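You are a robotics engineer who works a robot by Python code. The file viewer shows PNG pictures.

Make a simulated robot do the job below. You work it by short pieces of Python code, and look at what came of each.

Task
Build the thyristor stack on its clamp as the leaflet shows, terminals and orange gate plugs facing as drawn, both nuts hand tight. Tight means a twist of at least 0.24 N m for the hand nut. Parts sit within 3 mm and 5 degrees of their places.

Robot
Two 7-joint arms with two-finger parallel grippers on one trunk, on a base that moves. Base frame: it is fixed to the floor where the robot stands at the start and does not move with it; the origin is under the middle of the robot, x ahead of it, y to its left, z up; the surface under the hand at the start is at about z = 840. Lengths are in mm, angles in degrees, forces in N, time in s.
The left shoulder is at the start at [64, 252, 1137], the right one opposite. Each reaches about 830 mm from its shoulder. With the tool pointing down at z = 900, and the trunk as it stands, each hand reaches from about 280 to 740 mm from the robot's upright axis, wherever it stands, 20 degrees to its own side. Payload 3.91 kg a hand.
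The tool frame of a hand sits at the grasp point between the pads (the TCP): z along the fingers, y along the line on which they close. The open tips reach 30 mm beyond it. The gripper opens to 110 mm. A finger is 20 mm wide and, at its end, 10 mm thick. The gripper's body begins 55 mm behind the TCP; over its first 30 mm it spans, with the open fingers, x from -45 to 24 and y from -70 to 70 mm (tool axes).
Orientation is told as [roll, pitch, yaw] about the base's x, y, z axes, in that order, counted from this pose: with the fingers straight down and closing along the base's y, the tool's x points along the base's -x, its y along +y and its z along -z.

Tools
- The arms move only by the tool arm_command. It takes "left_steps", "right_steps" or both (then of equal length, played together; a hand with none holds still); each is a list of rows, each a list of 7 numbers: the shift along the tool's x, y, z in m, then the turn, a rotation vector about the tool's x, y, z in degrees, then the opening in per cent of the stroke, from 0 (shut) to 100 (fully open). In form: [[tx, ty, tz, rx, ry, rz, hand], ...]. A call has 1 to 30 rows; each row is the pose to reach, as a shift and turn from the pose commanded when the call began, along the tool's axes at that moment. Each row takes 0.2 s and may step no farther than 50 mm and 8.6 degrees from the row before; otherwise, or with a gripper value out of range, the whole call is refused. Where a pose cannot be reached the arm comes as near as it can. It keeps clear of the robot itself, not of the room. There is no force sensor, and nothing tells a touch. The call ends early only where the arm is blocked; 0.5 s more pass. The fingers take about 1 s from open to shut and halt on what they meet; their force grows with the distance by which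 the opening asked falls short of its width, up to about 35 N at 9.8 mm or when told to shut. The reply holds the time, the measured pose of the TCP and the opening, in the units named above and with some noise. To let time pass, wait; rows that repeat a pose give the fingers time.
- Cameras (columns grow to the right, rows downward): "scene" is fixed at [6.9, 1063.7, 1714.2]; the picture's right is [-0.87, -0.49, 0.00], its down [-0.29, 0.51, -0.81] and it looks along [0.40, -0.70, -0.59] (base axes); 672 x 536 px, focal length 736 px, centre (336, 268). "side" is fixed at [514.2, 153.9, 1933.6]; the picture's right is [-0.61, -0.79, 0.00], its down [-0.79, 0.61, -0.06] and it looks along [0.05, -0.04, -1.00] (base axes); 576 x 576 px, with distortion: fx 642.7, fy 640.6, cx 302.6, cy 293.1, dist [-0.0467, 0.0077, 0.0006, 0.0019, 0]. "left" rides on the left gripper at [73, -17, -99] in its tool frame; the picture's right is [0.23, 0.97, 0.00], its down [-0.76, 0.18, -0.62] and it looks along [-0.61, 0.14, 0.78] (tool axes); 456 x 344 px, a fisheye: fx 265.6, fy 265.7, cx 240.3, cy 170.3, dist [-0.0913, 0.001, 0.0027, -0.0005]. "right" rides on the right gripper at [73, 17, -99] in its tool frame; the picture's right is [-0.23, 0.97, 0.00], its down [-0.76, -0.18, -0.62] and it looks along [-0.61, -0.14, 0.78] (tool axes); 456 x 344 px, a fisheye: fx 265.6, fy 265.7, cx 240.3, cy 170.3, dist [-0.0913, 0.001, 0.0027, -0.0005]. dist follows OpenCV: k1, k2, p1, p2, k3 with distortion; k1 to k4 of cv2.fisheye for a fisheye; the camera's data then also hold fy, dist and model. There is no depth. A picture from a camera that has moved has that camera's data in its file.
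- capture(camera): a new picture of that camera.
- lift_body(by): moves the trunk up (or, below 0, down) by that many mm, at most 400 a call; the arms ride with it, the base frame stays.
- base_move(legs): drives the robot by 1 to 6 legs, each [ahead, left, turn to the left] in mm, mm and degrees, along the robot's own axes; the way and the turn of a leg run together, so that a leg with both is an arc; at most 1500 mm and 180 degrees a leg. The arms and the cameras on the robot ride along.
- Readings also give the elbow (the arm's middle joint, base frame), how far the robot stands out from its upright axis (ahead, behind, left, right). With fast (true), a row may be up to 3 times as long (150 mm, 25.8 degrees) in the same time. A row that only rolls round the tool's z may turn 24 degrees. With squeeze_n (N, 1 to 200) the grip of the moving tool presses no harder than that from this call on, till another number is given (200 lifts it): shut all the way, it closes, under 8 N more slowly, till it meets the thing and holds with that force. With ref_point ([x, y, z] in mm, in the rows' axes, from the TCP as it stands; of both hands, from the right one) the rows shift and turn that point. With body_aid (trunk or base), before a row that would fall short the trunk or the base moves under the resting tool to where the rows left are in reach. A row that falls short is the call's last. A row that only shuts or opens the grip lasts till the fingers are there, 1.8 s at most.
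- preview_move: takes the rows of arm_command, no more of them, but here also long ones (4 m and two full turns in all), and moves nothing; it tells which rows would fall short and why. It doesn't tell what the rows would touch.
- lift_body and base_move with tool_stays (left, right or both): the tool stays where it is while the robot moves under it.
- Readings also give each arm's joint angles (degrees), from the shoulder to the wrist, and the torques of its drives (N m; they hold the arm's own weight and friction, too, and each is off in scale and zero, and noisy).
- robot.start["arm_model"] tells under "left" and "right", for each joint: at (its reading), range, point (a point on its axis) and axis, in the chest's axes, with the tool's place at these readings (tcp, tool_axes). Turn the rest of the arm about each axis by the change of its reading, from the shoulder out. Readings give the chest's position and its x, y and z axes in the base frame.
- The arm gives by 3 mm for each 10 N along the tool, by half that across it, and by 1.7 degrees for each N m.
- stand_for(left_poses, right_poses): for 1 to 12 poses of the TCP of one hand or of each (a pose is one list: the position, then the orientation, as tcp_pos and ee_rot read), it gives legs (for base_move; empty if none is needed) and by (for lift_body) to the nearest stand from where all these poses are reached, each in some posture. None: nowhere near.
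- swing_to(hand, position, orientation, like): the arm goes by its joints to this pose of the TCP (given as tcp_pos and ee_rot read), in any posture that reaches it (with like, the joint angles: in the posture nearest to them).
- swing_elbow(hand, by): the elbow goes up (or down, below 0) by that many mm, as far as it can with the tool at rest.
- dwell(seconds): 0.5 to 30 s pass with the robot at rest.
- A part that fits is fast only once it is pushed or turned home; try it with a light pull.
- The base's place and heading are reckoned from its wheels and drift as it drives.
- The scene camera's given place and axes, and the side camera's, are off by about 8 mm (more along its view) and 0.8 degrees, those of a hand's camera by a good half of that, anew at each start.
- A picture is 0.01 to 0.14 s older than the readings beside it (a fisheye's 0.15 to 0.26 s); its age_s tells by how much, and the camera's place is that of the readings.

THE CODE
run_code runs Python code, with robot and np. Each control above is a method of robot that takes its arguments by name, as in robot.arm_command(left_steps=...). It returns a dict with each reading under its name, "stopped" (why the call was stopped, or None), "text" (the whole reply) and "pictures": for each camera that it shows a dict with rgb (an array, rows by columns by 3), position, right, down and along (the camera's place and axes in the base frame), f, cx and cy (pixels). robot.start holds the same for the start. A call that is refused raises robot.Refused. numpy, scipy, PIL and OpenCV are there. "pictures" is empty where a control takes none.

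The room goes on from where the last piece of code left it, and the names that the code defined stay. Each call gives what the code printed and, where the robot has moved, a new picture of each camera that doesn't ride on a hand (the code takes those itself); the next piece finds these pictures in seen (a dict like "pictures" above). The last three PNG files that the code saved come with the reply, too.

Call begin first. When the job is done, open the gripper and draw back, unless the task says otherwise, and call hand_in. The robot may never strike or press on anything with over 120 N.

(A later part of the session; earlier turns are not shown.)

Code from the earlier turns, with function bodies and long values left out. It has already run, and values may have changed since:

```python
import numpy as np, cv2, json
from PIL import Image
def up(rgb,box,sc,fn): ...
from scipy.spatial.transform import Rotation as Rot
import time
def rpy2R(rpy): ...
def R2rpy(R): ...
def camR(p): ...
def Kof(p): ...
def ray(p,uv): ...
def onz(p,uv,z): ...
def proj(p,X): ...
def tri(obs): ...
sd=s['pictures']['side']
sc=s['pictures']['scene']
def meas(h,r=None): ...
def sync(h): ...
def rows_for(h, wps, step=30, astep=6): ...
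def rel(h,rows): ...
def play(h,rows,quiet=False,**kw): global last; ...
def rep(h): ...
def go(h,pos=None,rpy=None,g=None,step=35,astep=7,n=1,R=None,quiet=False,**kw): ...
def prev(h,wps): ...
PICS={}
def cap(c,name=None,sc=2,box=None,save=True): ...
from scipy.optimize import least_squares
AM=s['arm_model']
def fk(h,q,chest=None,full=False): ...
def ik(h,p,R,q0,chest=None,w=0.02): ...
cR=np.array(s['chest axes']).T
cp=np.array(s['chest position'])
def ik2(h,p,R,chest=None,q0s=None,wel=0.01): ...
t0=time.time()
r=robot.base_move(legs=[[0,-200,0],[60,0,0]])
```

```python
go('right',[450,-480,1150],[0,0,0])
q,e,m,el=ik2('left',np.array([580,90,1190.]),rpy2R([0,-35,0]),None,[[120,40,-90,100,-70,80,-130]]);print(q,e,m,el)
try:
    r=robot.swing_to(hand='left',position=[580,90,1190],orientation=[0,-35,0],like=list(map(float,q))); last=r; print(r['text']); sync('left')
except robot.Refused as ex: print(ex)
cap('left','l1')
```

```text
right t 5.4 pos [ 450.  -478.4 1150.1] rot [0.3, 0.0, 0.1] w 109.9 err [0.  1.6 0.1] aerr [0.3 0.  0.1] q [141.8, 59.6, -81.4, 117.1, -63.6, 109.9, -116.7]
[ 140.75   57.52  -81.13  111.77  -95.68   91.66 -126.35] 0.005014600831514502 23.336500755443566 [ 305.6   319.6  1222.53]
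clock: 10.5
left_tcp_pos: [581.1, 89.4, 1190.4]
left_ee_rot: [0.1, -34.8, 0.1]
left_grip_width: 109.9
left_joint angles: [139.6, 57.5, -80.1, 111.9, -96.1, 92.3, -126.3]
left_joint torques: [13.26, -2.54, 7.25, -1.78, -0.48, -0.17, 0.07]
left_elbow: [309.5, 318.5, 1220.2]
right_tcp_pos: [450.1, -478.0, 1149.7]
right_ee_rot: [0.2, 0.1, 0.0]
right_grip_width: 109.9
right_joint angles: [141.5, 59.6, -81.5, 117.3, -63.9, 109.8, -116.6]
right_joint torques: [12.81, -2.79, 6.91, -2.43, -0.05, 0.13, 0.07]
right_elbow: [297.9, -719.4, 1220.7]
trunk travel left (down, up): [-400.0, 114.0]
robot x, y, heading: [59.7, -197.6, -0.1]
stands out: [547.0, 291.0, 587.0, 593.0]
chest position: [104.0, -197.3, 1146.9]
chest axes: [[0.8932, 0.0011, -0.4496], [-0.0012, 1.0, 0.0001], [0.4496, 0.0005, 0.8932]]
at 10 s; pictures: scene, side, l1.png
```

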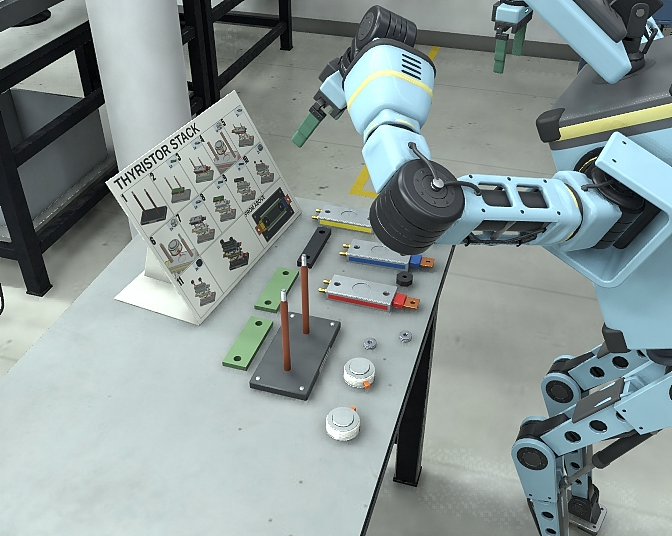

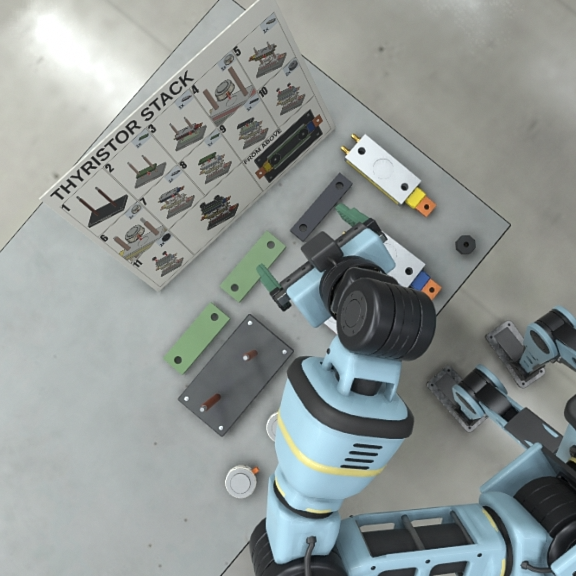

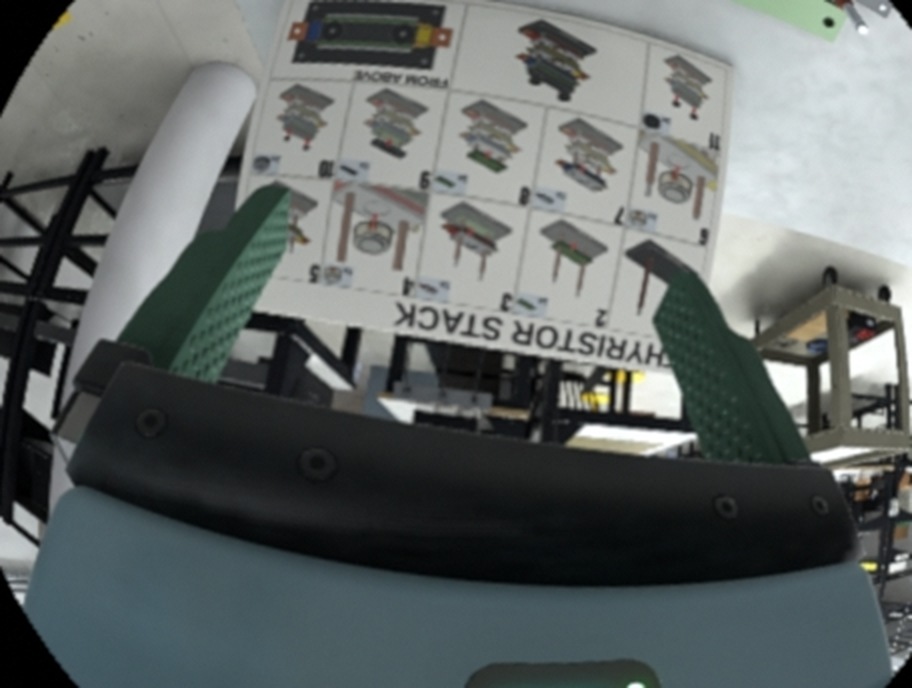

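```python
l1=PICS['l1']
BL,e=tri([(sd,(160,290)),(sc,(199,325)),(l1,(366,32.5))]);print(BL,e)
TL,e=tri([(sd,(40,198)),(sc,(106,182))]);print(TL,e)
TR,e=tri([(sd,(268,-6)),(sc,(234,90))]);print(TR,e)
BR,e=tri([(sd,(335,130)),(sc,(302,213))]);print(BR,e)
print(proj(l1,[BL,TL,TR,BR])*2)
u=(BR-BL+TR-TL);u/=np.linalg.norm(u);v=(TL-BL+TR-BR);v-=u*(u@v);v/=np.linalg.norm(v);nn=np.cross(u,v);print(u,v,nn,np.linalg.norm(BR-BL),np.linalg.norm(TL-BL))
def rect(p,O,u,v,ur,vr,ppm,fn=None):
    us=np.arange(ur[0],ur[1],1/ppm);vs=np.arange(vr[1],vr[0],-1/ppm)
    U,V=np.meshgrid(us,vs);X=O+U[...,None]*u+V[...,None]*v
    uv=proj(p,X.reshape(-1,3)).reshape(U.shape+(2,)).astype('float32')
    im=cv2.remap(np.asarray(p['rgb']).astype('uint8'),uv[...,0],uv[...,1],cv2.INTER_CUBIC)
    if fn: Image.fromarray(im).save(fn)
    return im
_=rect(l1,BL,u,v,(-20,440),(-20,320),2.2,'a.png')
```

```text
[716.72 303.95 850.82] [array([-0.6,  3.7]), array([2. , 1.5]), array([-3.4,  2.5])]
[ 866.57  317.8  1111.76] [array([-1.3, -0.4]), array([1. , 0.3])]
[ 897.26  -84.   1122.64] [array([-0.4, -0.2]), array([0.3, 0.1])]
[ 755.36 -103.54  859.75] [array([0.4, 0.2]), array([-0.3, -0. ])]
[[725.26  70.02]
 [677.83 384.67]
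 [228.77 326.64]
 [282.59   5.3 ]]
[ 0.09 -1.    0.02] [0.49 0.06 0.87] [-0.87 -0.06  0.49] 409.4158607889471 301.22452413685676
at 10 s; pictures: a.png
```

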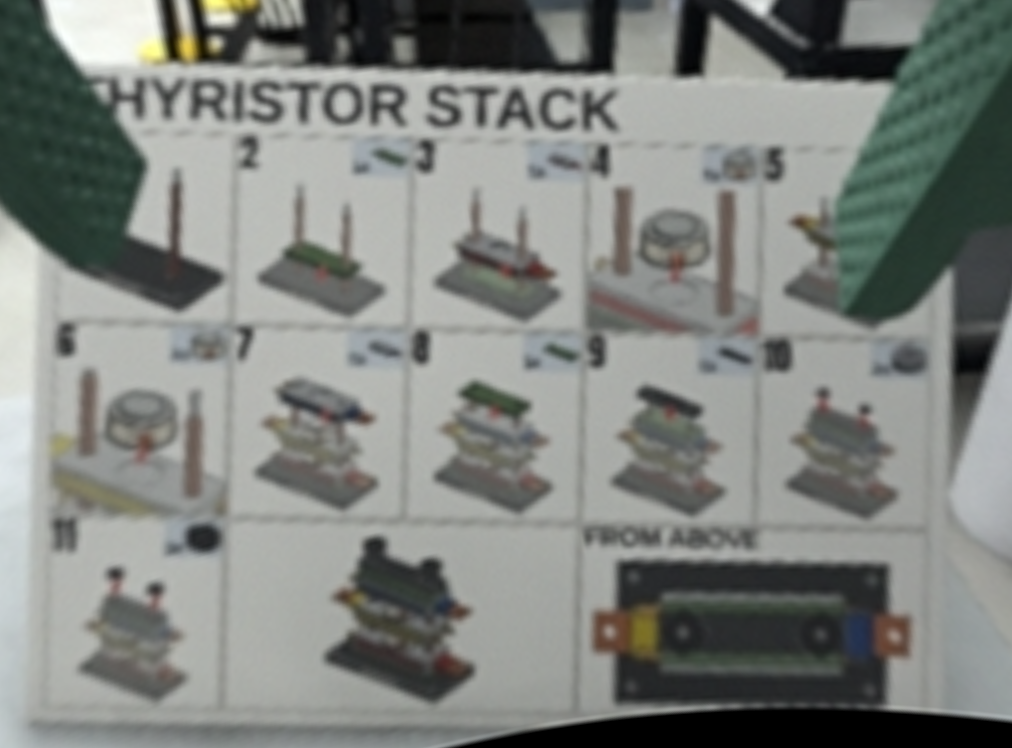

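```python
LO=np.array([720,302,848.])
CAMT={'left':np.array([73,-17,-99.]),'right':np.array([73,17,-99.])}
RODS=[np.array([516,331.]),np.array([536,239.])]
def segdist(a,b,pts):
    d=b-a;t=np.clip((pts-a)@d/(d@d),0,1);return np.linalg.norm(pts-a-t[:,None]*d,axis=1).min()
def clear(h,p,R,q0=None):
    q,e=ik(h,p,R,q0 if q0 is not None else last[h+'_joint angles'])
    _,_,P=fk(h,q,None,True)
    rp=np.array([[r[0],r[1],z] for r in RODS for z in np.arange(850,1036,10)])
    c=dict(ik=round(e,1),upper=segdist(P[1],P[3],rp)-65,fore=segdist(P[3],P[5],rp)-75,wr=segdist(P[5],p-R[:,2]*70,rp)-75,cam=np.linalg.norm(rp-(p+R@CAMT[h]),axis=1).min()-35)
    return {k:round(float(v)) for k,v in c.items()},q.round(),P[3].round()
def leafpose(U,V,pitch=-40,dist=190):
    R=rpy2R([0,pitch,4]); X=LO+U*u+V*v
    d=R@np.array([-np.sin(np.radians(20)),0.0,np.cos(np.radians(20))])
    c=X-d*dist/(-(d@nn)); p=c-R@CAMT['left']
    tips=[p+R@np.array([a,b,30]) for a in(-10,10) for b in(-65,65)]
    return p,R,min((t-LO)@nn for t in tips)
for U,V,pt in [(288,215,-40),(368,215,-40),(206,215,-40),(124,215,-40),(42,215,-35),(42,128,-25),(124,128,-30),(368,128,-40),(165,45,-25),(330,45,-30)]:
    p,R,cl=leafpose(U,V,pt); print(U,V,p,round(cl),clear('left',p,R))
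```

```text
288 215 [ 802.82   42.49 1108.63] 40 ({'ik': 0, 'upper': 143, 'fore': 129, 'wr': 250, 'cam': 253}, array([ 128.,   29.,  -88.,   65., -111.,   70., -137.]), array([ 421.,  190., 1196.]))
368 215 [ 809.64  -37.2  1110.58] 40 ({'ik': 0, 'upper': 160, 'fore': 150, 'wr': 309, 'cam': 321}, array([ 128.,   18.,  -89.,   59., -112.,   71., -132.]), array([ 440.,  131., 1203.]))
206 215 [ 795.82  124.16 1106.63] 40 ({'ik': 0, 'upper': 146, 'fore': 115, 'wr': 201, 'cam': 191}, array([ 127.,   38.,  -87.,   67., -109.,   68., -145.]), array([ 397.,  237., 1189.]))
124 215 [ 788.82  205.84 1104.63] 40 ({'ik': 0, 'upper': 152, 'fore': 110, 'wr': 170, 'cam': 145}, array([ 126.,   45.,  -86.,   64., -105.,   66., -155.]), array([ 375.,  269., 1182.]))
42 215 [ 786.97  287.87 1106.84] 38 ({'ik': 7, 'upper': 171, 'fore': 129, 'wr': 178, 'cam': 145}, array([ 133.,   45.,  -98.,   50.,  -90.,   64., -169.]), array([ 370.,  268., 1205.]))
42 128 [ 752.99  282.98 1041.37] 37 ({'ik': 1, 'upper': 153, 'fore': 96, 'wr': 131, 'cam': 97}, array([ 127.,   47.,  -95.,   54.,  -91.,   71., -169.]), array([ 365.,  280., 1179.]))
124 128 [ 756.16  201.03 1037.73] 37 ({'ik': 0, 'upper': 140, 'fore': 79, 'wr': 124, 'cam': 103}, array([ 122.,   47.,  -87.,   69., -102.,   70., -153.]), array([ 368.,  280., 1162.]))
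368 128 [ 767.43  -42.67 1034.7 ] 40 ({'ik': 0, 'upper': 118, 'fore': 108, 'wr': 265, 'cam': 294}, array([ 122.,   26.,  -91.,   78., -120.,   71., -119.]), array([ 433.,  172., 1166.]))
165 45 [723.22 155.24 971.99] 37 ({'ik': 0, 'upper': 128, 'fore': 43, 'wr': 95, 'cam': 100}, array([ 118.,   48.,  -90.,   80., -105.,   70., -142.]), array([ 365.,  283., 1141.]))
330 45 [733.47  -9.38 970.37] 37 ({'ik': 0, 'upper': 99, 'fore': 79, 'wr': 215, 'cam': 251}, array([ 117.,   31.,  -92.,   82., -115.,   72., -121.]), array([ 421.,  203., 1141.]))
at 10 s; pictures: none, as the robot has not moved
```

```python
def look(U,V,pt,name,half=62):
    p,R,cl=leafpose(U,V,pt)
    go('left',p,R=R); robot.dwell(seconds=0.5)
    P=cap('left',name,save=False)
    rect(P,LO,u,v,(U-half*1.3,U+half*1.3),(V-half,V+half),7,name+'.png')
p,R,cl=leafpose(288,215,-40,240); go('left',p,R=R)
look(288,215,-40,'p4'); look(368,215,-40,'p5'); look(206,215,-40,'p3')
```

```text
left t 12.1 pos [ 758.8   41.2 1134.3] rot [0.0, -40.2, 4.1] w 109.9 err [-0.82  1.74  0.67] aerr [ 0.01 -0.2   0.1 ] q [128.3, 34.8, -84.7, 78.2, -112.6, 76.6, -131.4]
left t 12.9 pos [ 802.3   43.7 1107.9] rot [0.0, -40.2, 4.0] w 109.9 err [-0.52  1.21 -0.73] aerr [ 0.01 -0.2  -0.  ] q [125.5, 29.2, -85.2, 65.3, -113.0, 71.1, -137.5]
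left t 14.4 pos [ 809.7  -38.2 1111.1] rot [0.0, -40.3, 4.1] w 109.9 err [ 0.06 -1.    0.52] aerr [ 0.02 -0.3   0.1 ] q [126.1, 18.3, -85.9, 59.0, -114.7, 72.4, -132.6]
left t 16.3 pos [ 796.2  124.7 1107.8] rot [-0.2, -40.3, 4.0] w 109.9 err [0.38 0.54 1.17] aerr [-0.13 -0.31 -0.13] q [124.6, 38.2, -83.8, 67.3, -110.7, 69.1, -144.8]
at 17 s; pictures: scene, side, p4.png, p5.png, p3.png
```

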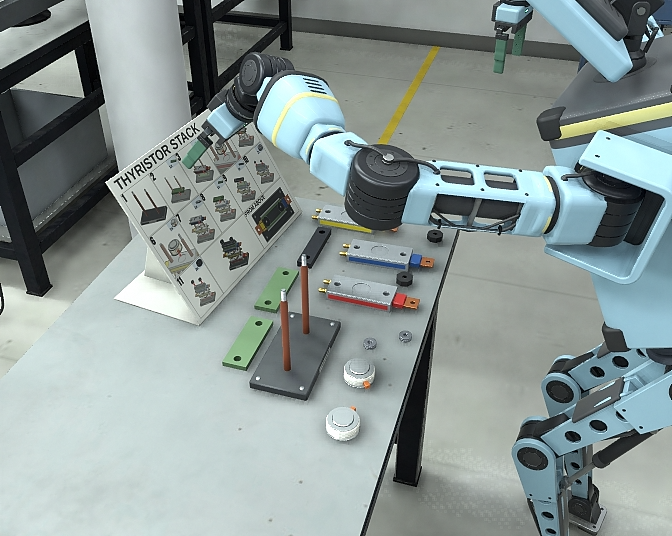

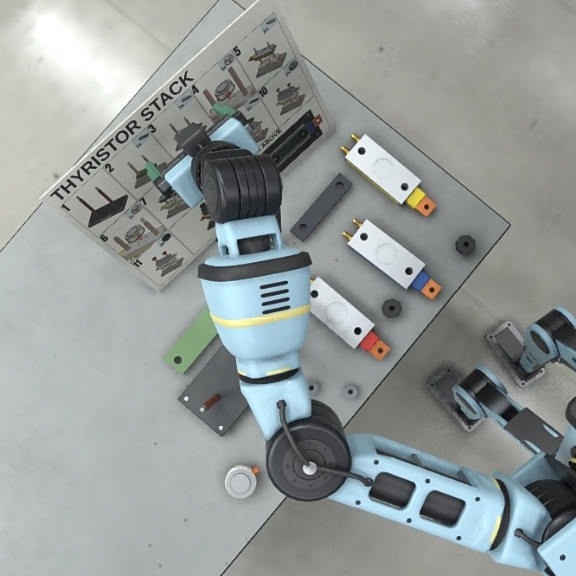

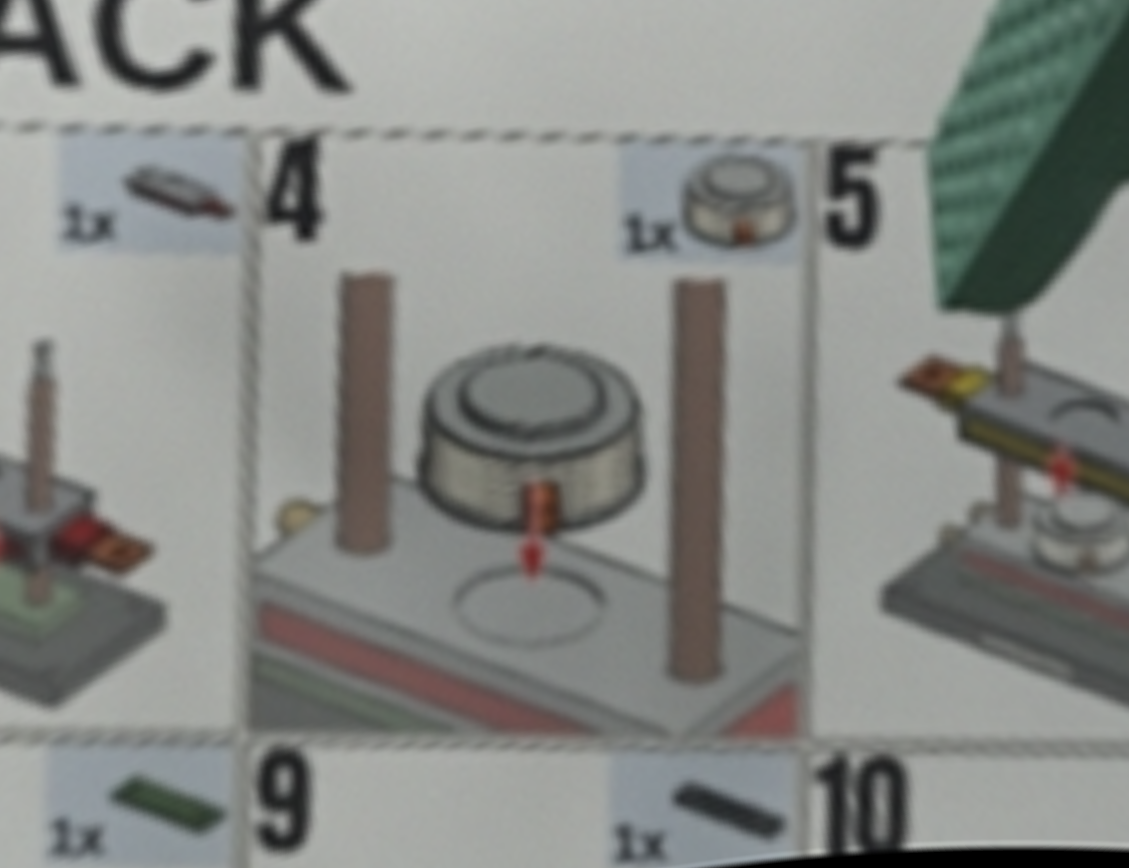

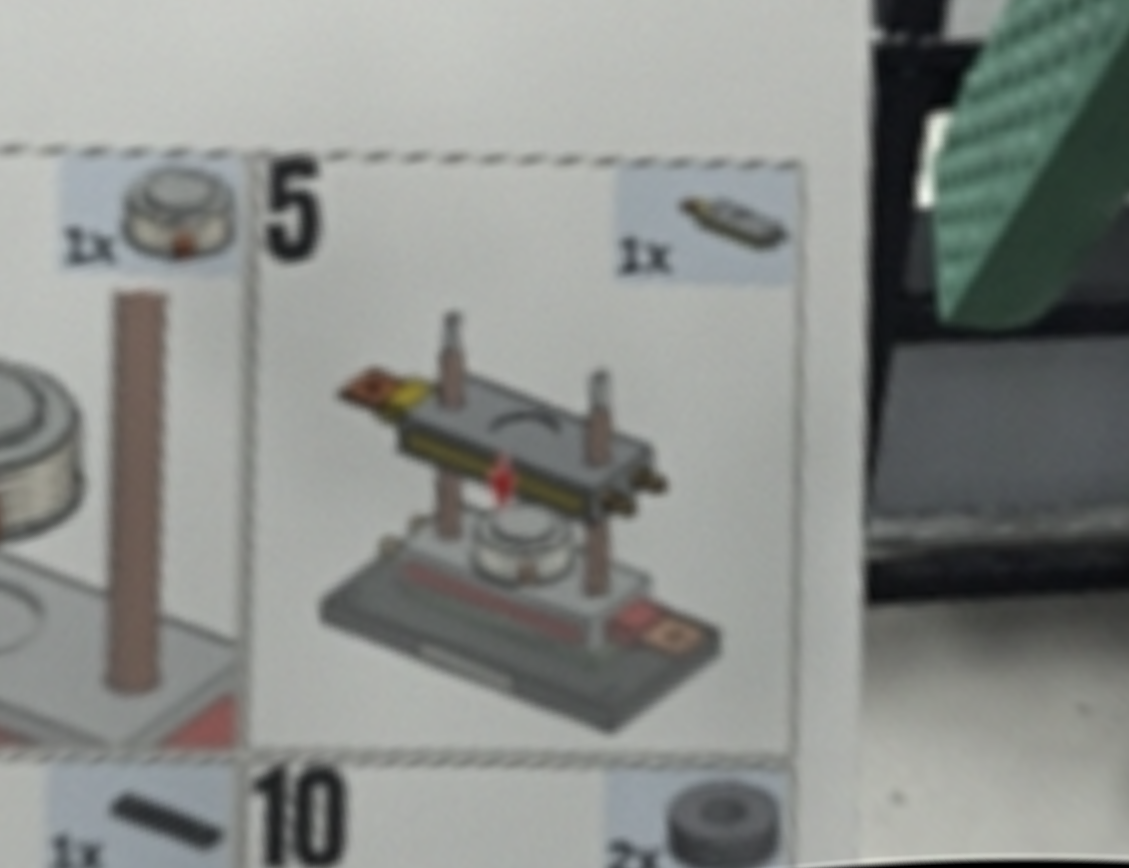

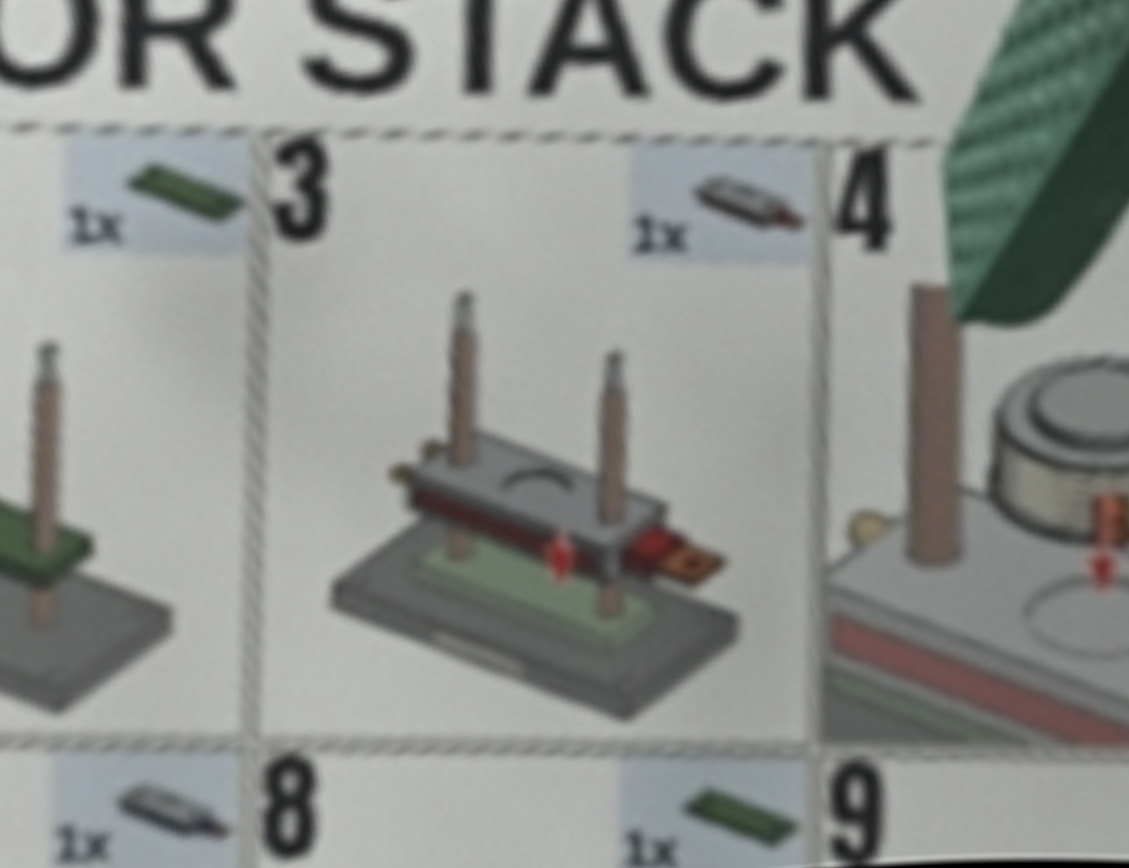

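```python
look(83,215,-35,'p12'); look(50,128,-25,'p6'); look(124,128,-30,'p7')
```

```text
left t 18.0 pos [ 788.5  247.2 1108.6] rot [-0.3, -35.2, 3.8] w 109.9 err [-1.97  0.16  0.76] aerr [-0.23 -0.22 -0.37] q [124.8, 43.0, -80.8, 52.7, -102.2, 71.2, -166.3]
left t 19.6 pos [ 753.9  273.8 1042.9] rot [-0.1, -25.4, 4.0] w 109.9 err [ 0.23 -1.21  1.33] aerr [-0.06 -0.41 -0.04] q [120.2, 47.1, -81.8, 54.8, -99.1, 75.4, -168.5]
left t 21.2 pos [ 755.8  199.8 1038.5] rot [-0.1, -30.3, 3.9] w 109.9 err [-0.36 -1.23  0.77] aerr [-0.07 -0.31 -0.15] q [119.6, 47.5, -84.5, 69.7, -104.2, 71.0, -152.6]
at 22 s; pictures: scene, side, p12.png, p6.png, p7.png
```

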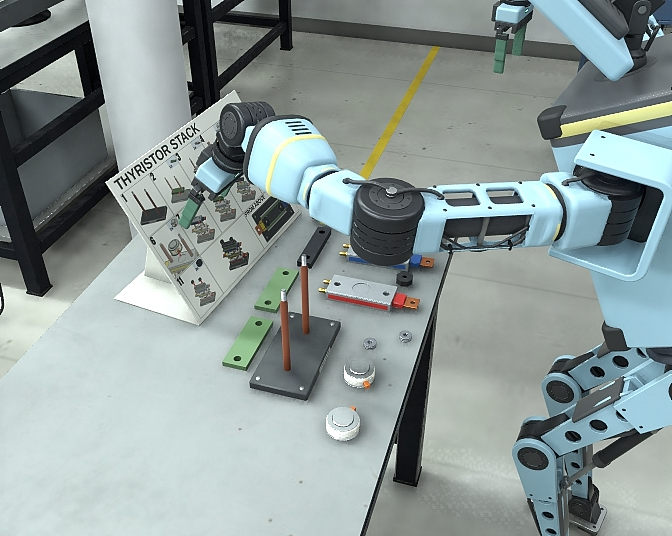

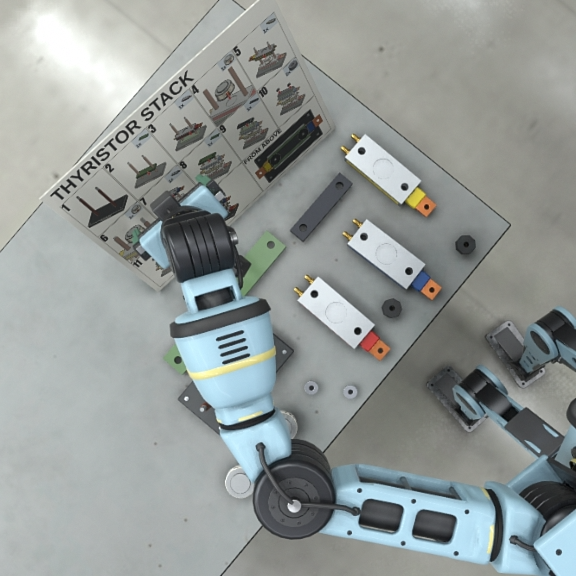

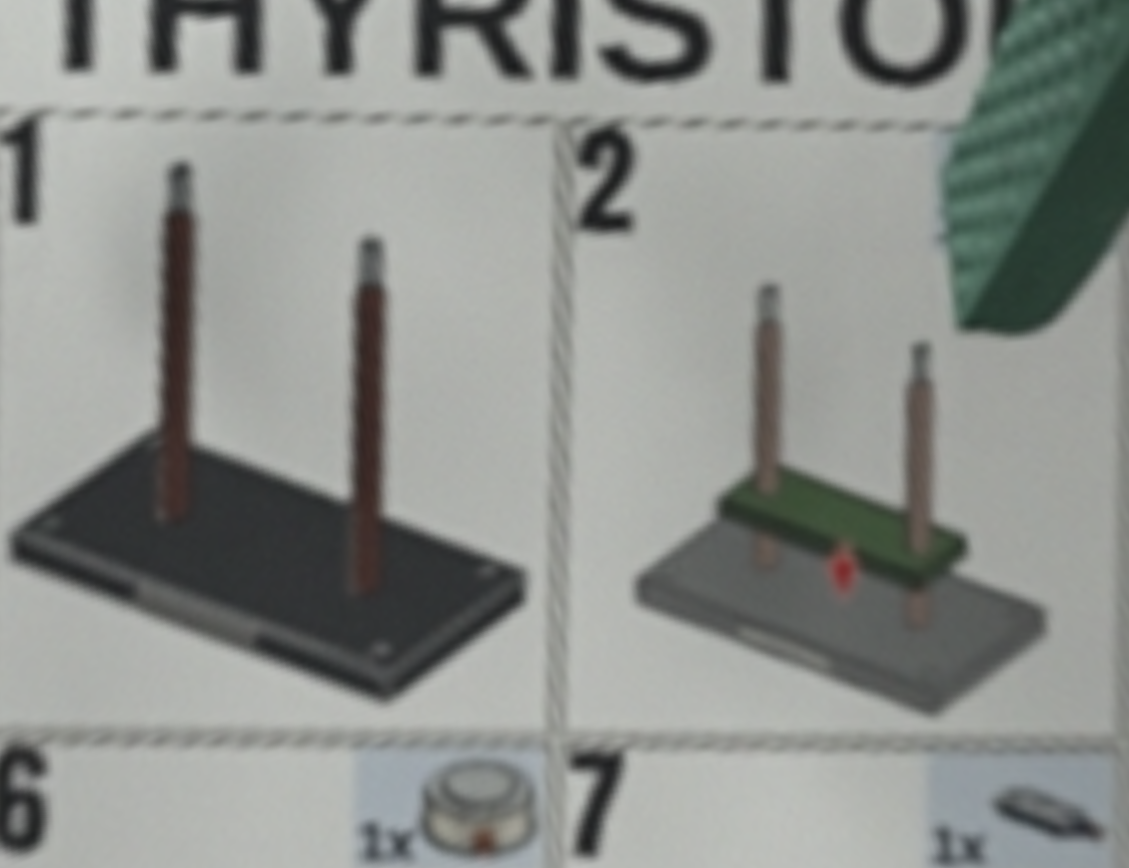

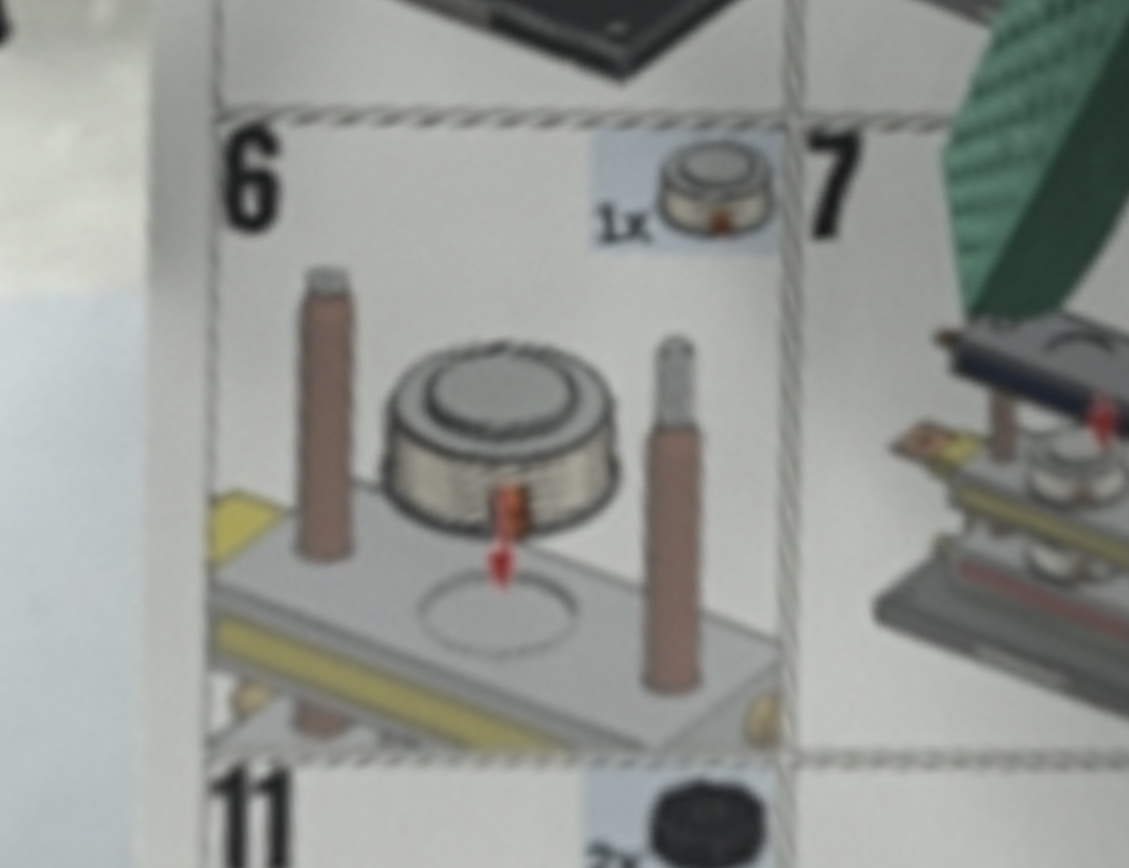

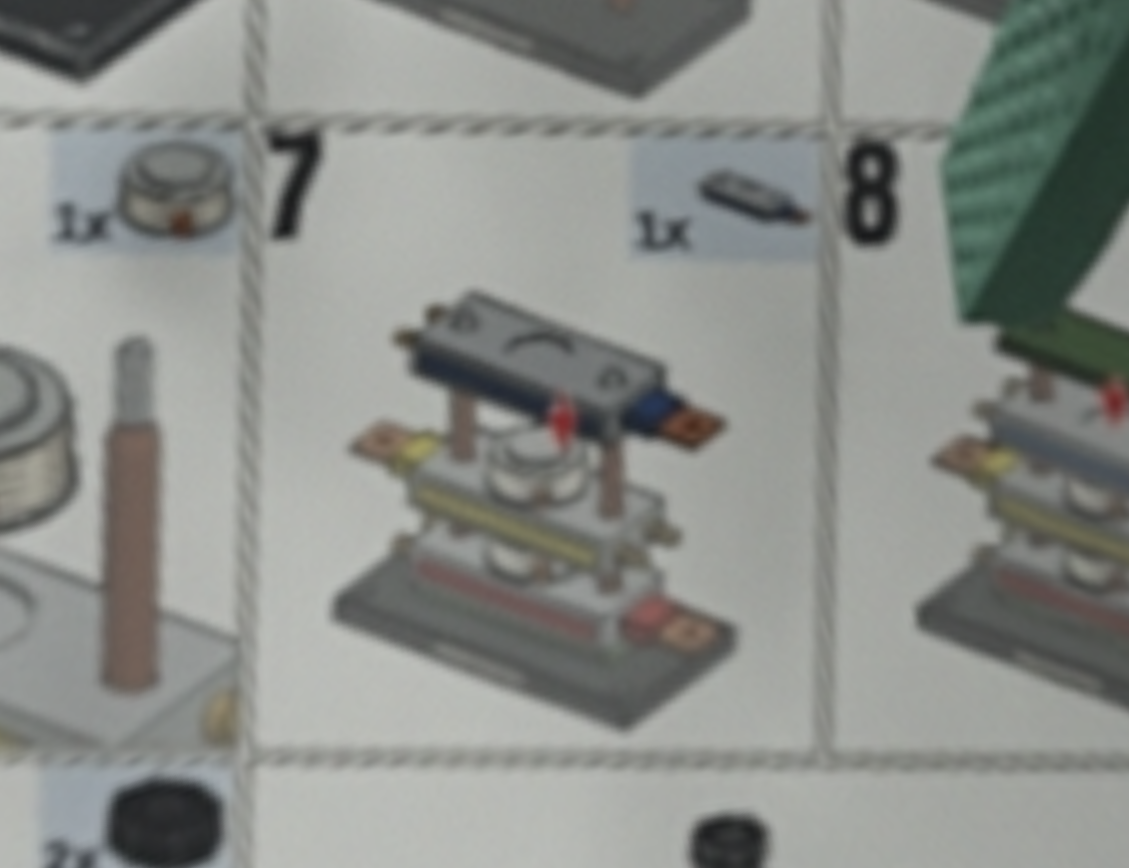

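```python
look(328,128,-40,'p910'); look(330,45,-30,'ptop'); look(165,45,-25,'pfin')
p,R,cl=leafpose(206,128,-25,260); go('left',p,R=R)
```

```text
left t 23.3 pos [ 763.9   -4.3 1033.5] rot [-0.1, -40.0, 4.0] w 109.9 err [-0.12 -1.47 -0.23] aerr [-0.08 -0.01 -0.06] q [118.4, 31.1, -86.9, 80.7, -122.0, 71.2, -122.0]
left t 24.9 pos [733.1 -10.6 969.7] rot [-0.3, -30.2, 4.1] w 109.9 err [-0.37 -1.22 -0.67] aerr [-0.24 -0.22 -0.05] q [114.1, 31.3, -87.9, 82.2, -117.2, 73.6, -121.7]
left t 26.7 pos [721.3 156.7 968.8] rot [-0.2, -25.3, 4.0] w 109.9 err [-1.92  1.46 -3.19] aerr [-0.16 -0.31 -0.08] q [113.8, 48.6, -86.4, 80.1, -106.8, 70.7, -142.5]
left t 28.5 pos [ 714.7  116.5 1096.8] rot [-0.1, -25.3, 4.0] w 109.9 err [-0.98  0.46 -0.  ] aerr [-0.07 -0.31 -0.04] q [125.1, 43.8, -81.9, 79.5, -102.3, 85.4, -141.0]
at 28 s; pictures: scene, side, p910.png, ptop.png, pfin.png
```

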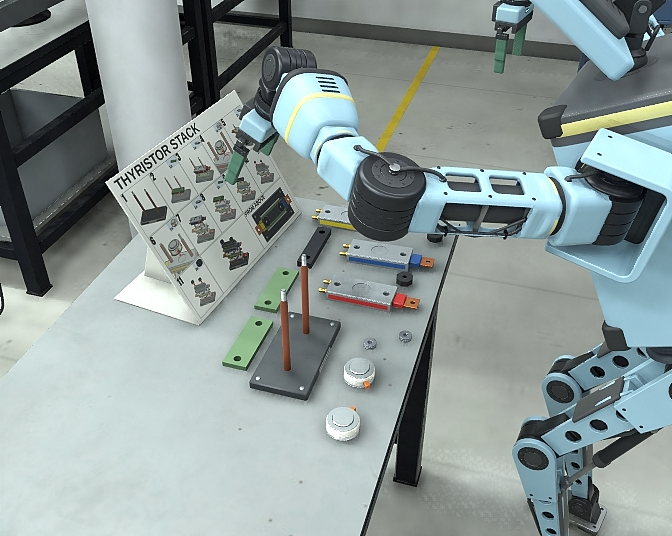

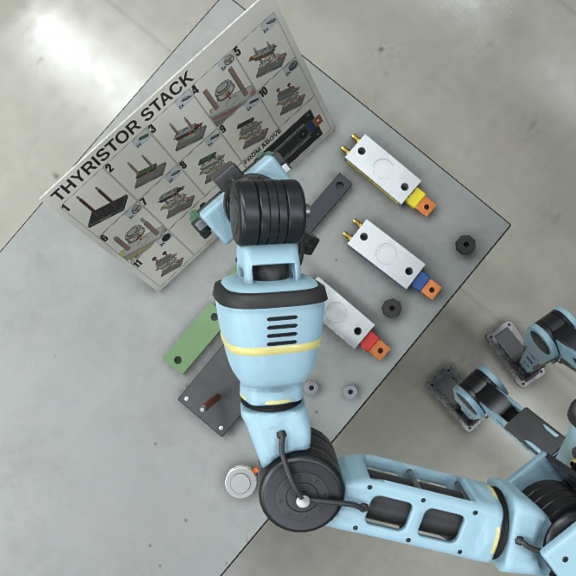

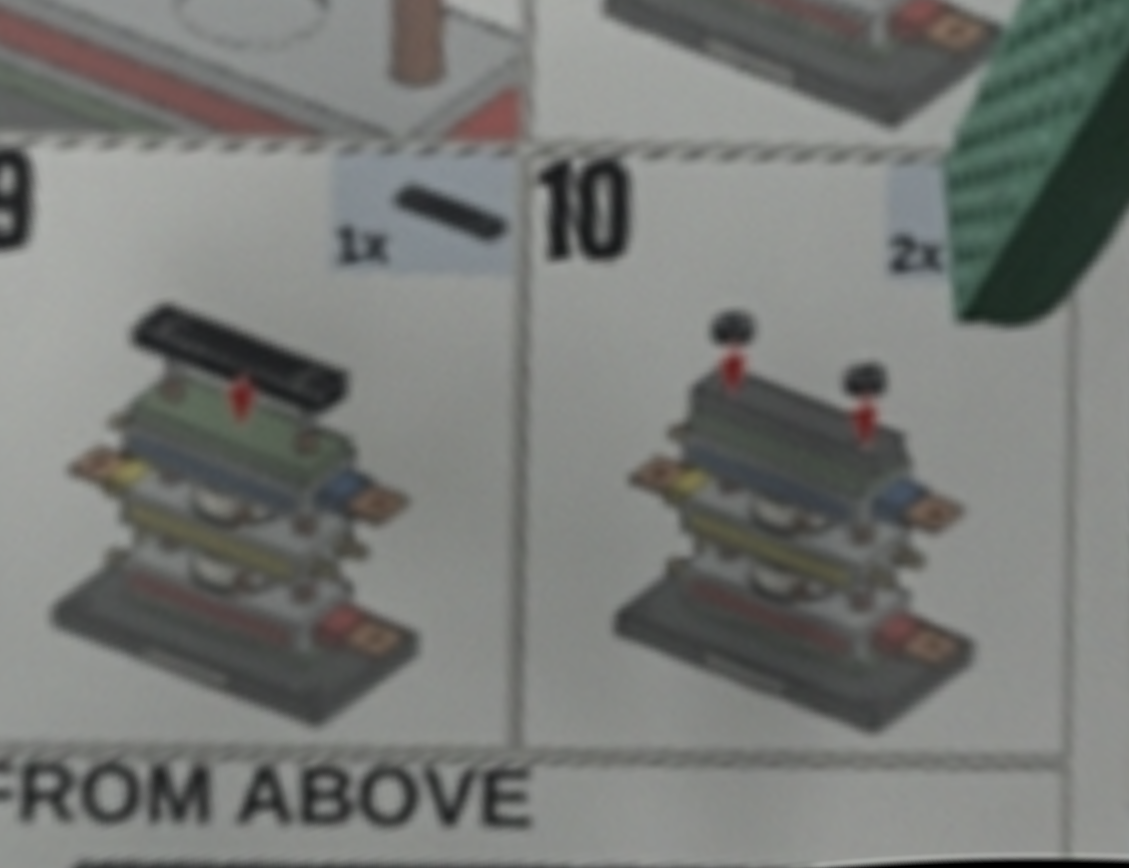

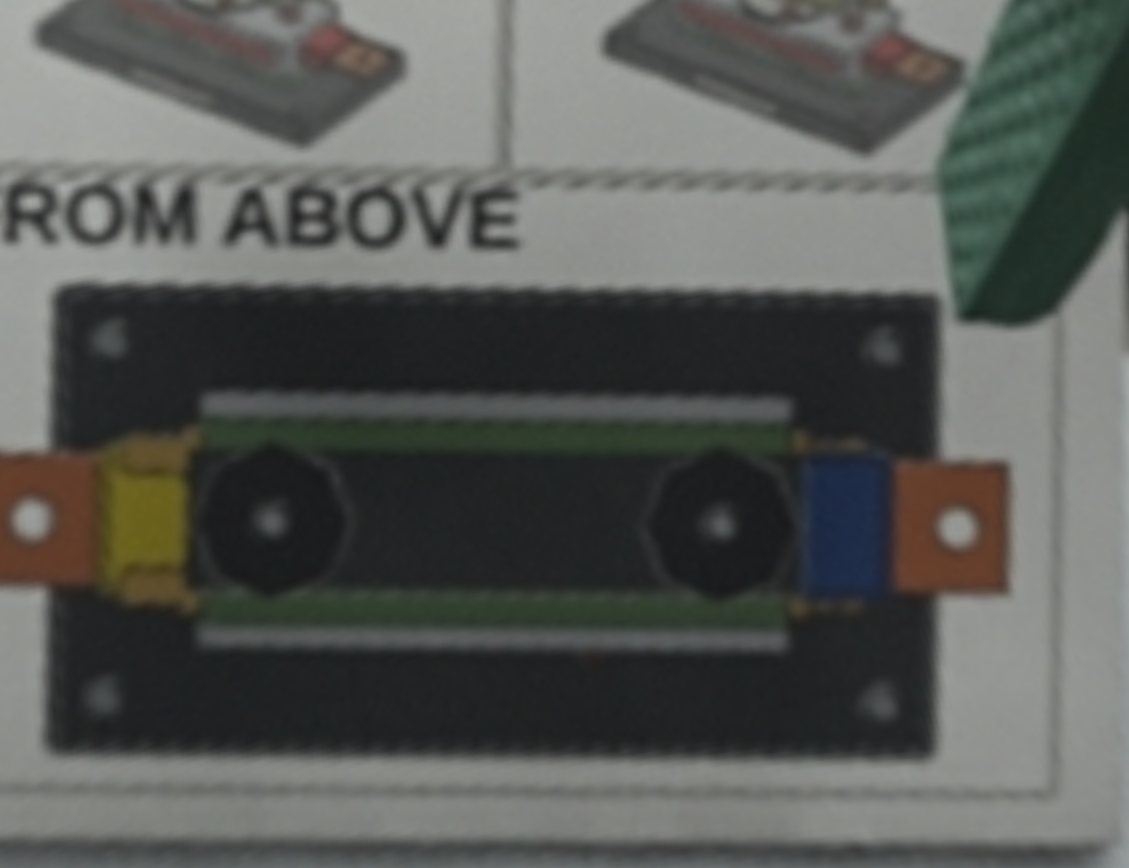

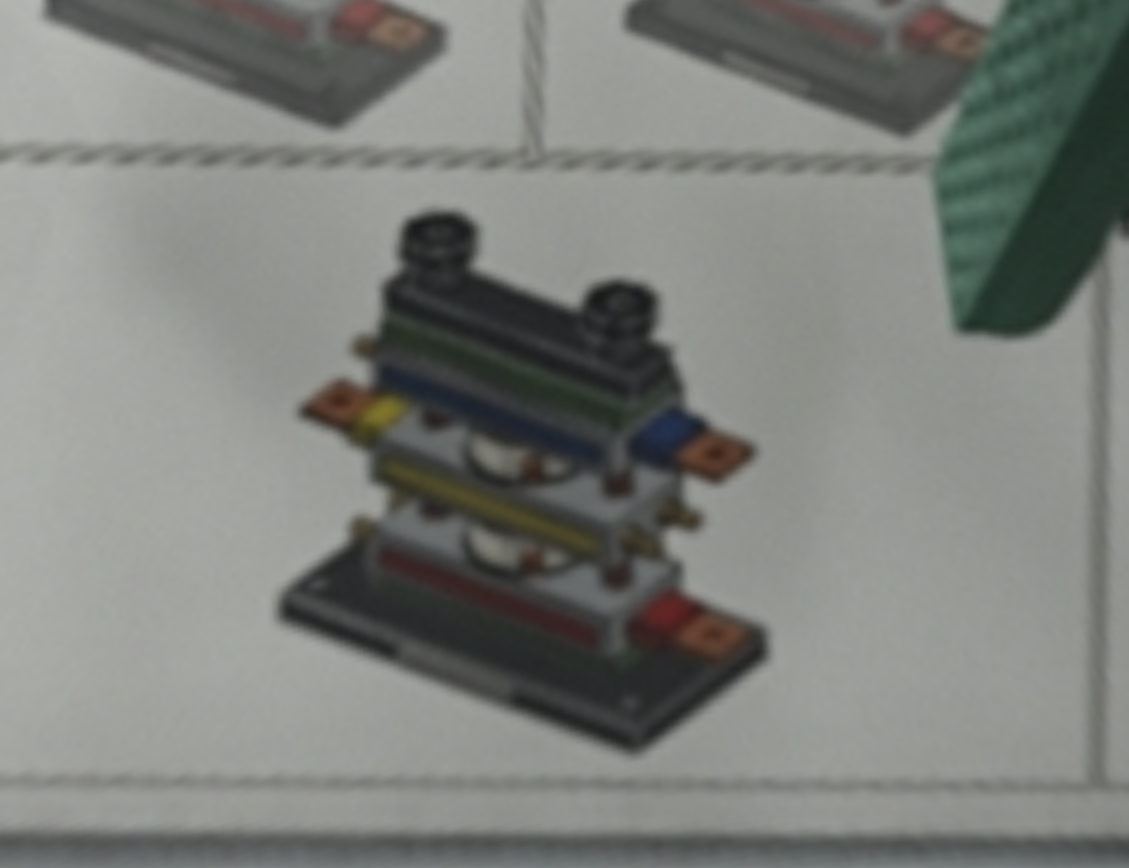

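```python
go('left',[560,120,1130],[0,0,12])
A=[]
t0=time.time()
for i in range(8):
    r=robot.dwell(seconds=0.5); last=r
    p=cap('left')
    A.append(np.r_[r['left_tcp_pos'],r['left_ee_rot'],p['position'],r['left_joint torques']])
A=np.array(A);print(A);print(A.std(0)); print(time.time()-t0)
print(r['text'])
cap('left','l2')
```

```text
left t 30.1 pos [ 560.6  120.4 1130.9] rot [-0.1, 0.0, 11.9] w 109.9 err [0.6 0.4 0.9] aerr [-0.1  -0.02 -0.1 ] q [135.7, 52.8, -86.3, 94.7, -76.3, 107.8, -123.6]
[[ 560.6   120.5  1130.7    -0.1     0.     11.9   493.5    86.9  1229.9    14.83   -2.98    7.35   -1.18   -0.05    0.09    0.07]
 [ 560.6   120.4  1130.6    -0.1     0.     11.9   493.5    86.9  1229.8    15.26   -2.52    7.27   -1.08   -0.02    0.09    0.07]
 [ 560.6   120.4  1130.7    -0.1     0.     11.9   493.5    86.9  1229.9    15.4    -2.36    7.4    -1.01   -0.02    0.07    0.07]
 [ 560.6   120.5  1130.7    -0.1     0.     11.9   493.4    86.9  1229.9    15.21   -2.36    7.38   -0.92   -0.05    0.07    0.06]
 [ 560.6   120.5  1130.7    -0.1     0.     11.9   493.4    86.9  1229.9    15.28   -2.34    7.46   -1.1    -0.05    0.06    0.07]
 [ 560.6   120.5  1130.7    -0.1     0.     11.9   493.4    86.9  1229.9    15.28   -2.47    7.39   -0.98   -0.02    0.07    0.08]
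 [ 560.6   120.5  1130.7    -0.1     0.     11.9   493.4    86.9  1229.9    15.25   -2.44    7.36   -0.91    0.01    0.07    0.08]
 [ 560.6   120.5  1130.7    -0.1     0.     11.9   493.4    86.9  1229.9    15.13   -2.54    7.4    -1.11   -0.04    0.07    0.07]]
[0.   0.04 0.03 0.   0.   0.   0.05 0.   0.03 0.16 0.19 0.05 0.09 0.02 0.01 0.01]
24.56794261932373
clock: 34.2
left_tcp_pos: [560.6, 120.5, 1130.7]
left_ee_rot: [-0.1, 0.0, 11.9]
left_grip_width: 109.9
left_joint angles: [135.7, 52.8, -86.3, 94.7, -76.3, 107.8, -123.7]
left_joint torques: [15.13, -2.54, 7.4, -1.11, -0.04, 0.07, 0.07]
left_elbow: [331.7, 302.4, 1219.8]
right_tcp_pos: [449.0, -478.6, 1148.9]
right_ee_rot: [0.2, 0.1, 0.0]
right_grip_width: 109.9
right_joint angles: [140.2, 59.7, -81.3, 117.6, -64.5, 109.4, -116.7]
right_joint torques: [12.67, -2.89, 6.52, -2.49, -0.04, 0.0, 0.07]
right_elbow: [298.9, -720.2, 1226.7]
trunk travel left (down, up): [-405.0, 109.0]
robot x, y, heading: [59.7, -197.6, -0.1]
stands out: [554.0, 289.0, 568.0, 594.0]
chest position: [103.4, -196.8, 1150.9]
chest axes: [[0.8968, 0.001, -0.4424], [-0.0012, 1.0, 0.0], [0.4424, 0.0005, 0.8968]]
at 34 s; pictures: scene, side, l2.png
```

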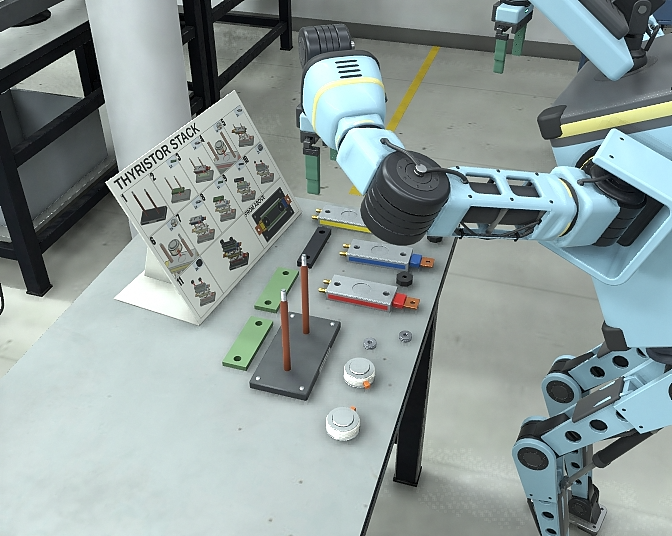

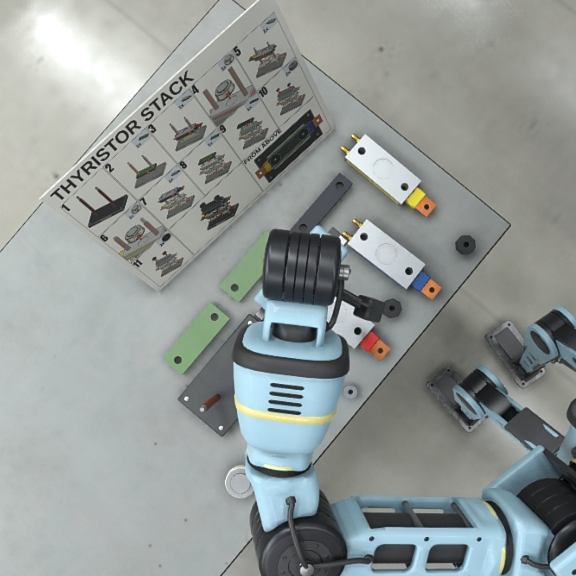

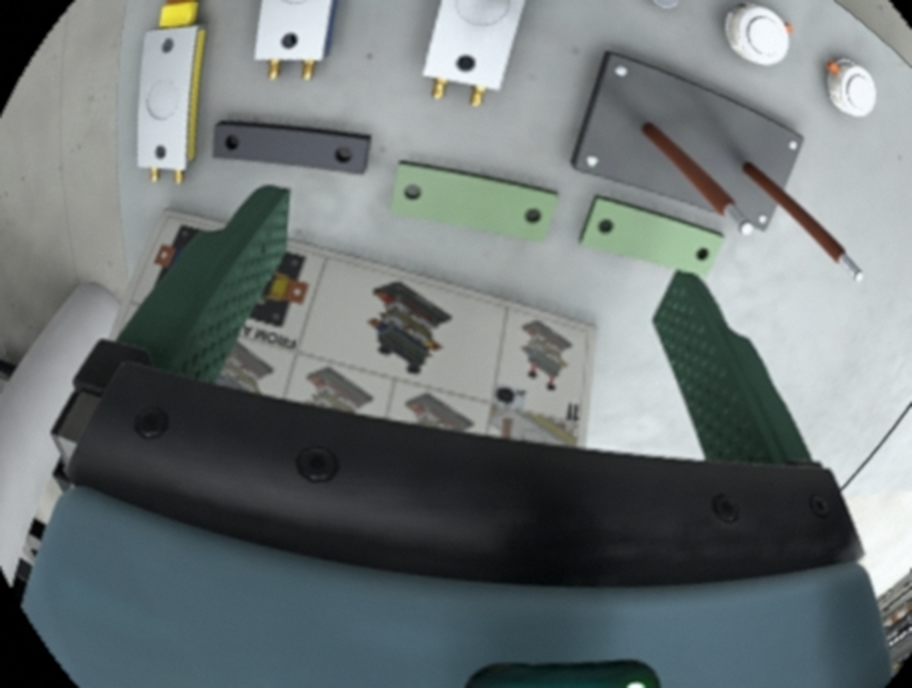

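```python
def settle(t=0.5):
    global last
    last=robot.dwell(seconds=t); return last
def shot(name,save=False,c='left',**k):
    settle(); return cap(c,name,save=save,**k)
def Rz(a): return Rot.from_euler('z',a,degrees=True).as_matrix()
C0=np.array([527,285,0.])
CAL=[]
for i,yaw in enumerate([12,57,102,147,192,237,282,320]):
    p=C0+Rz(yaw)@np.array([-30,10,0])+[0,0,1095]
    go('left',p,[0,0,yaw]); shot(f'c{i}'); CAL.append(f'c{i}')
def mont(names,fn,cols=3,sc=1.0,rows=215):
    ims=[np.asarray(PICS[n]['rgb'])[:rows].astype('uint8') for n in names]
    while len(ims)%cols: ims.append(np.zeros_like(ims[0]))
    M=np.vstack([np.hstack(ims[i:i+cols]) for i in range(0,len(ims),cols)])
    Image.fromarray(M).resize((int(M.shape[1]*sc),int(M.shape[0]*sc)),Image.LANCZOS).save(fn)
mont(CAL,'a.png',2,1.4)
```

```text
left t 35.8 pos [ 496.1  290.2 1094.3] rot [-0.2, 0.0, 11.9] w 109.9 err [ 0.52  1.66 -0.7 ] aerr [-0.2  -0.04 -0.1 ] q [133.0, 77.2, -85.9, 98.4, -83.0, 109.7, -145.5]
left t 38.1 pos [ 502.3  266.8 1093.6] rot [-0.2, -0.2, 57.0] w 109.9 err [ 0.03  1.51 -1.4 ] aerr [ 0.06 -0.28 -0.  ] q [131.0, 75.0, -84.0, 100.0, -82.5, 109.2, -96.5]
left t 40.6 pos [ 522.9  253.9 1094.4] rot [-0.5, 0.1, 101.7] w 109.9 err [-0.56  0.32 -0.6 ] aerr [ 0.   -0.51 -0.3 ] q [130.6, 71.2, -86.0, 97.1, -82.9, 107.2, -51.1]
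left t 42.8 pos [ 546.5  260.8 1094. ] rot [-0.1, 0.4, 147.1] w 109.9 err [-0.21  0.53 -1.  ] aerr [-0.13 -0.39  0.1 ] q [129.0, 67.9, -84.9, 90.7, -84.4, 107.2, -9.0]
left t 45.1 pos [ 559.5  282.  1092.5] rot [0.2, 0.2, -168.1] w 109.9 err [ 1.08  0.54 -2.5 ] aerr [-0.15 -0.24 -0.1 ] q [127.4, 67.0, -84.7, 85.1, -86.4, 106.8, 30.8]
left t 47.4 pos [ 552.7  304.2 1095.6] rot [0.4, 0.2, -123.2] w 109.9 err [ 0.97 -0.51  0.6 ] aerr [-0.05 -0.44 -0.2 ] q [126.5, 69.0, -83.0, 84.0, -87.7, 107.6, 72.5]
left t 49.7 pos [ 530.5  316.8 1094. ] rot [0.3, 0.0, -78.2] w 109.9 err [-0.04  0.38 -1.  ] aerr [ 0.06 -0.29 -0.2 ] q [126.3, 72.8, -82.8, 87.2, -87.4, 108.0, 116.8]
left t 51.8 pos [ 510.   313.1 1093.9] rot [0.1, -0.2, -39.8] w 109.9 err [-0.45  1.16 -1.1 ] aerr [-0.05 -0.22  0.2 ] q [125.1, 75.9, -80.8, 92.5, -86.5, 108.8, 157.5]
at 52 s; pictures: scene, side, a.png
```

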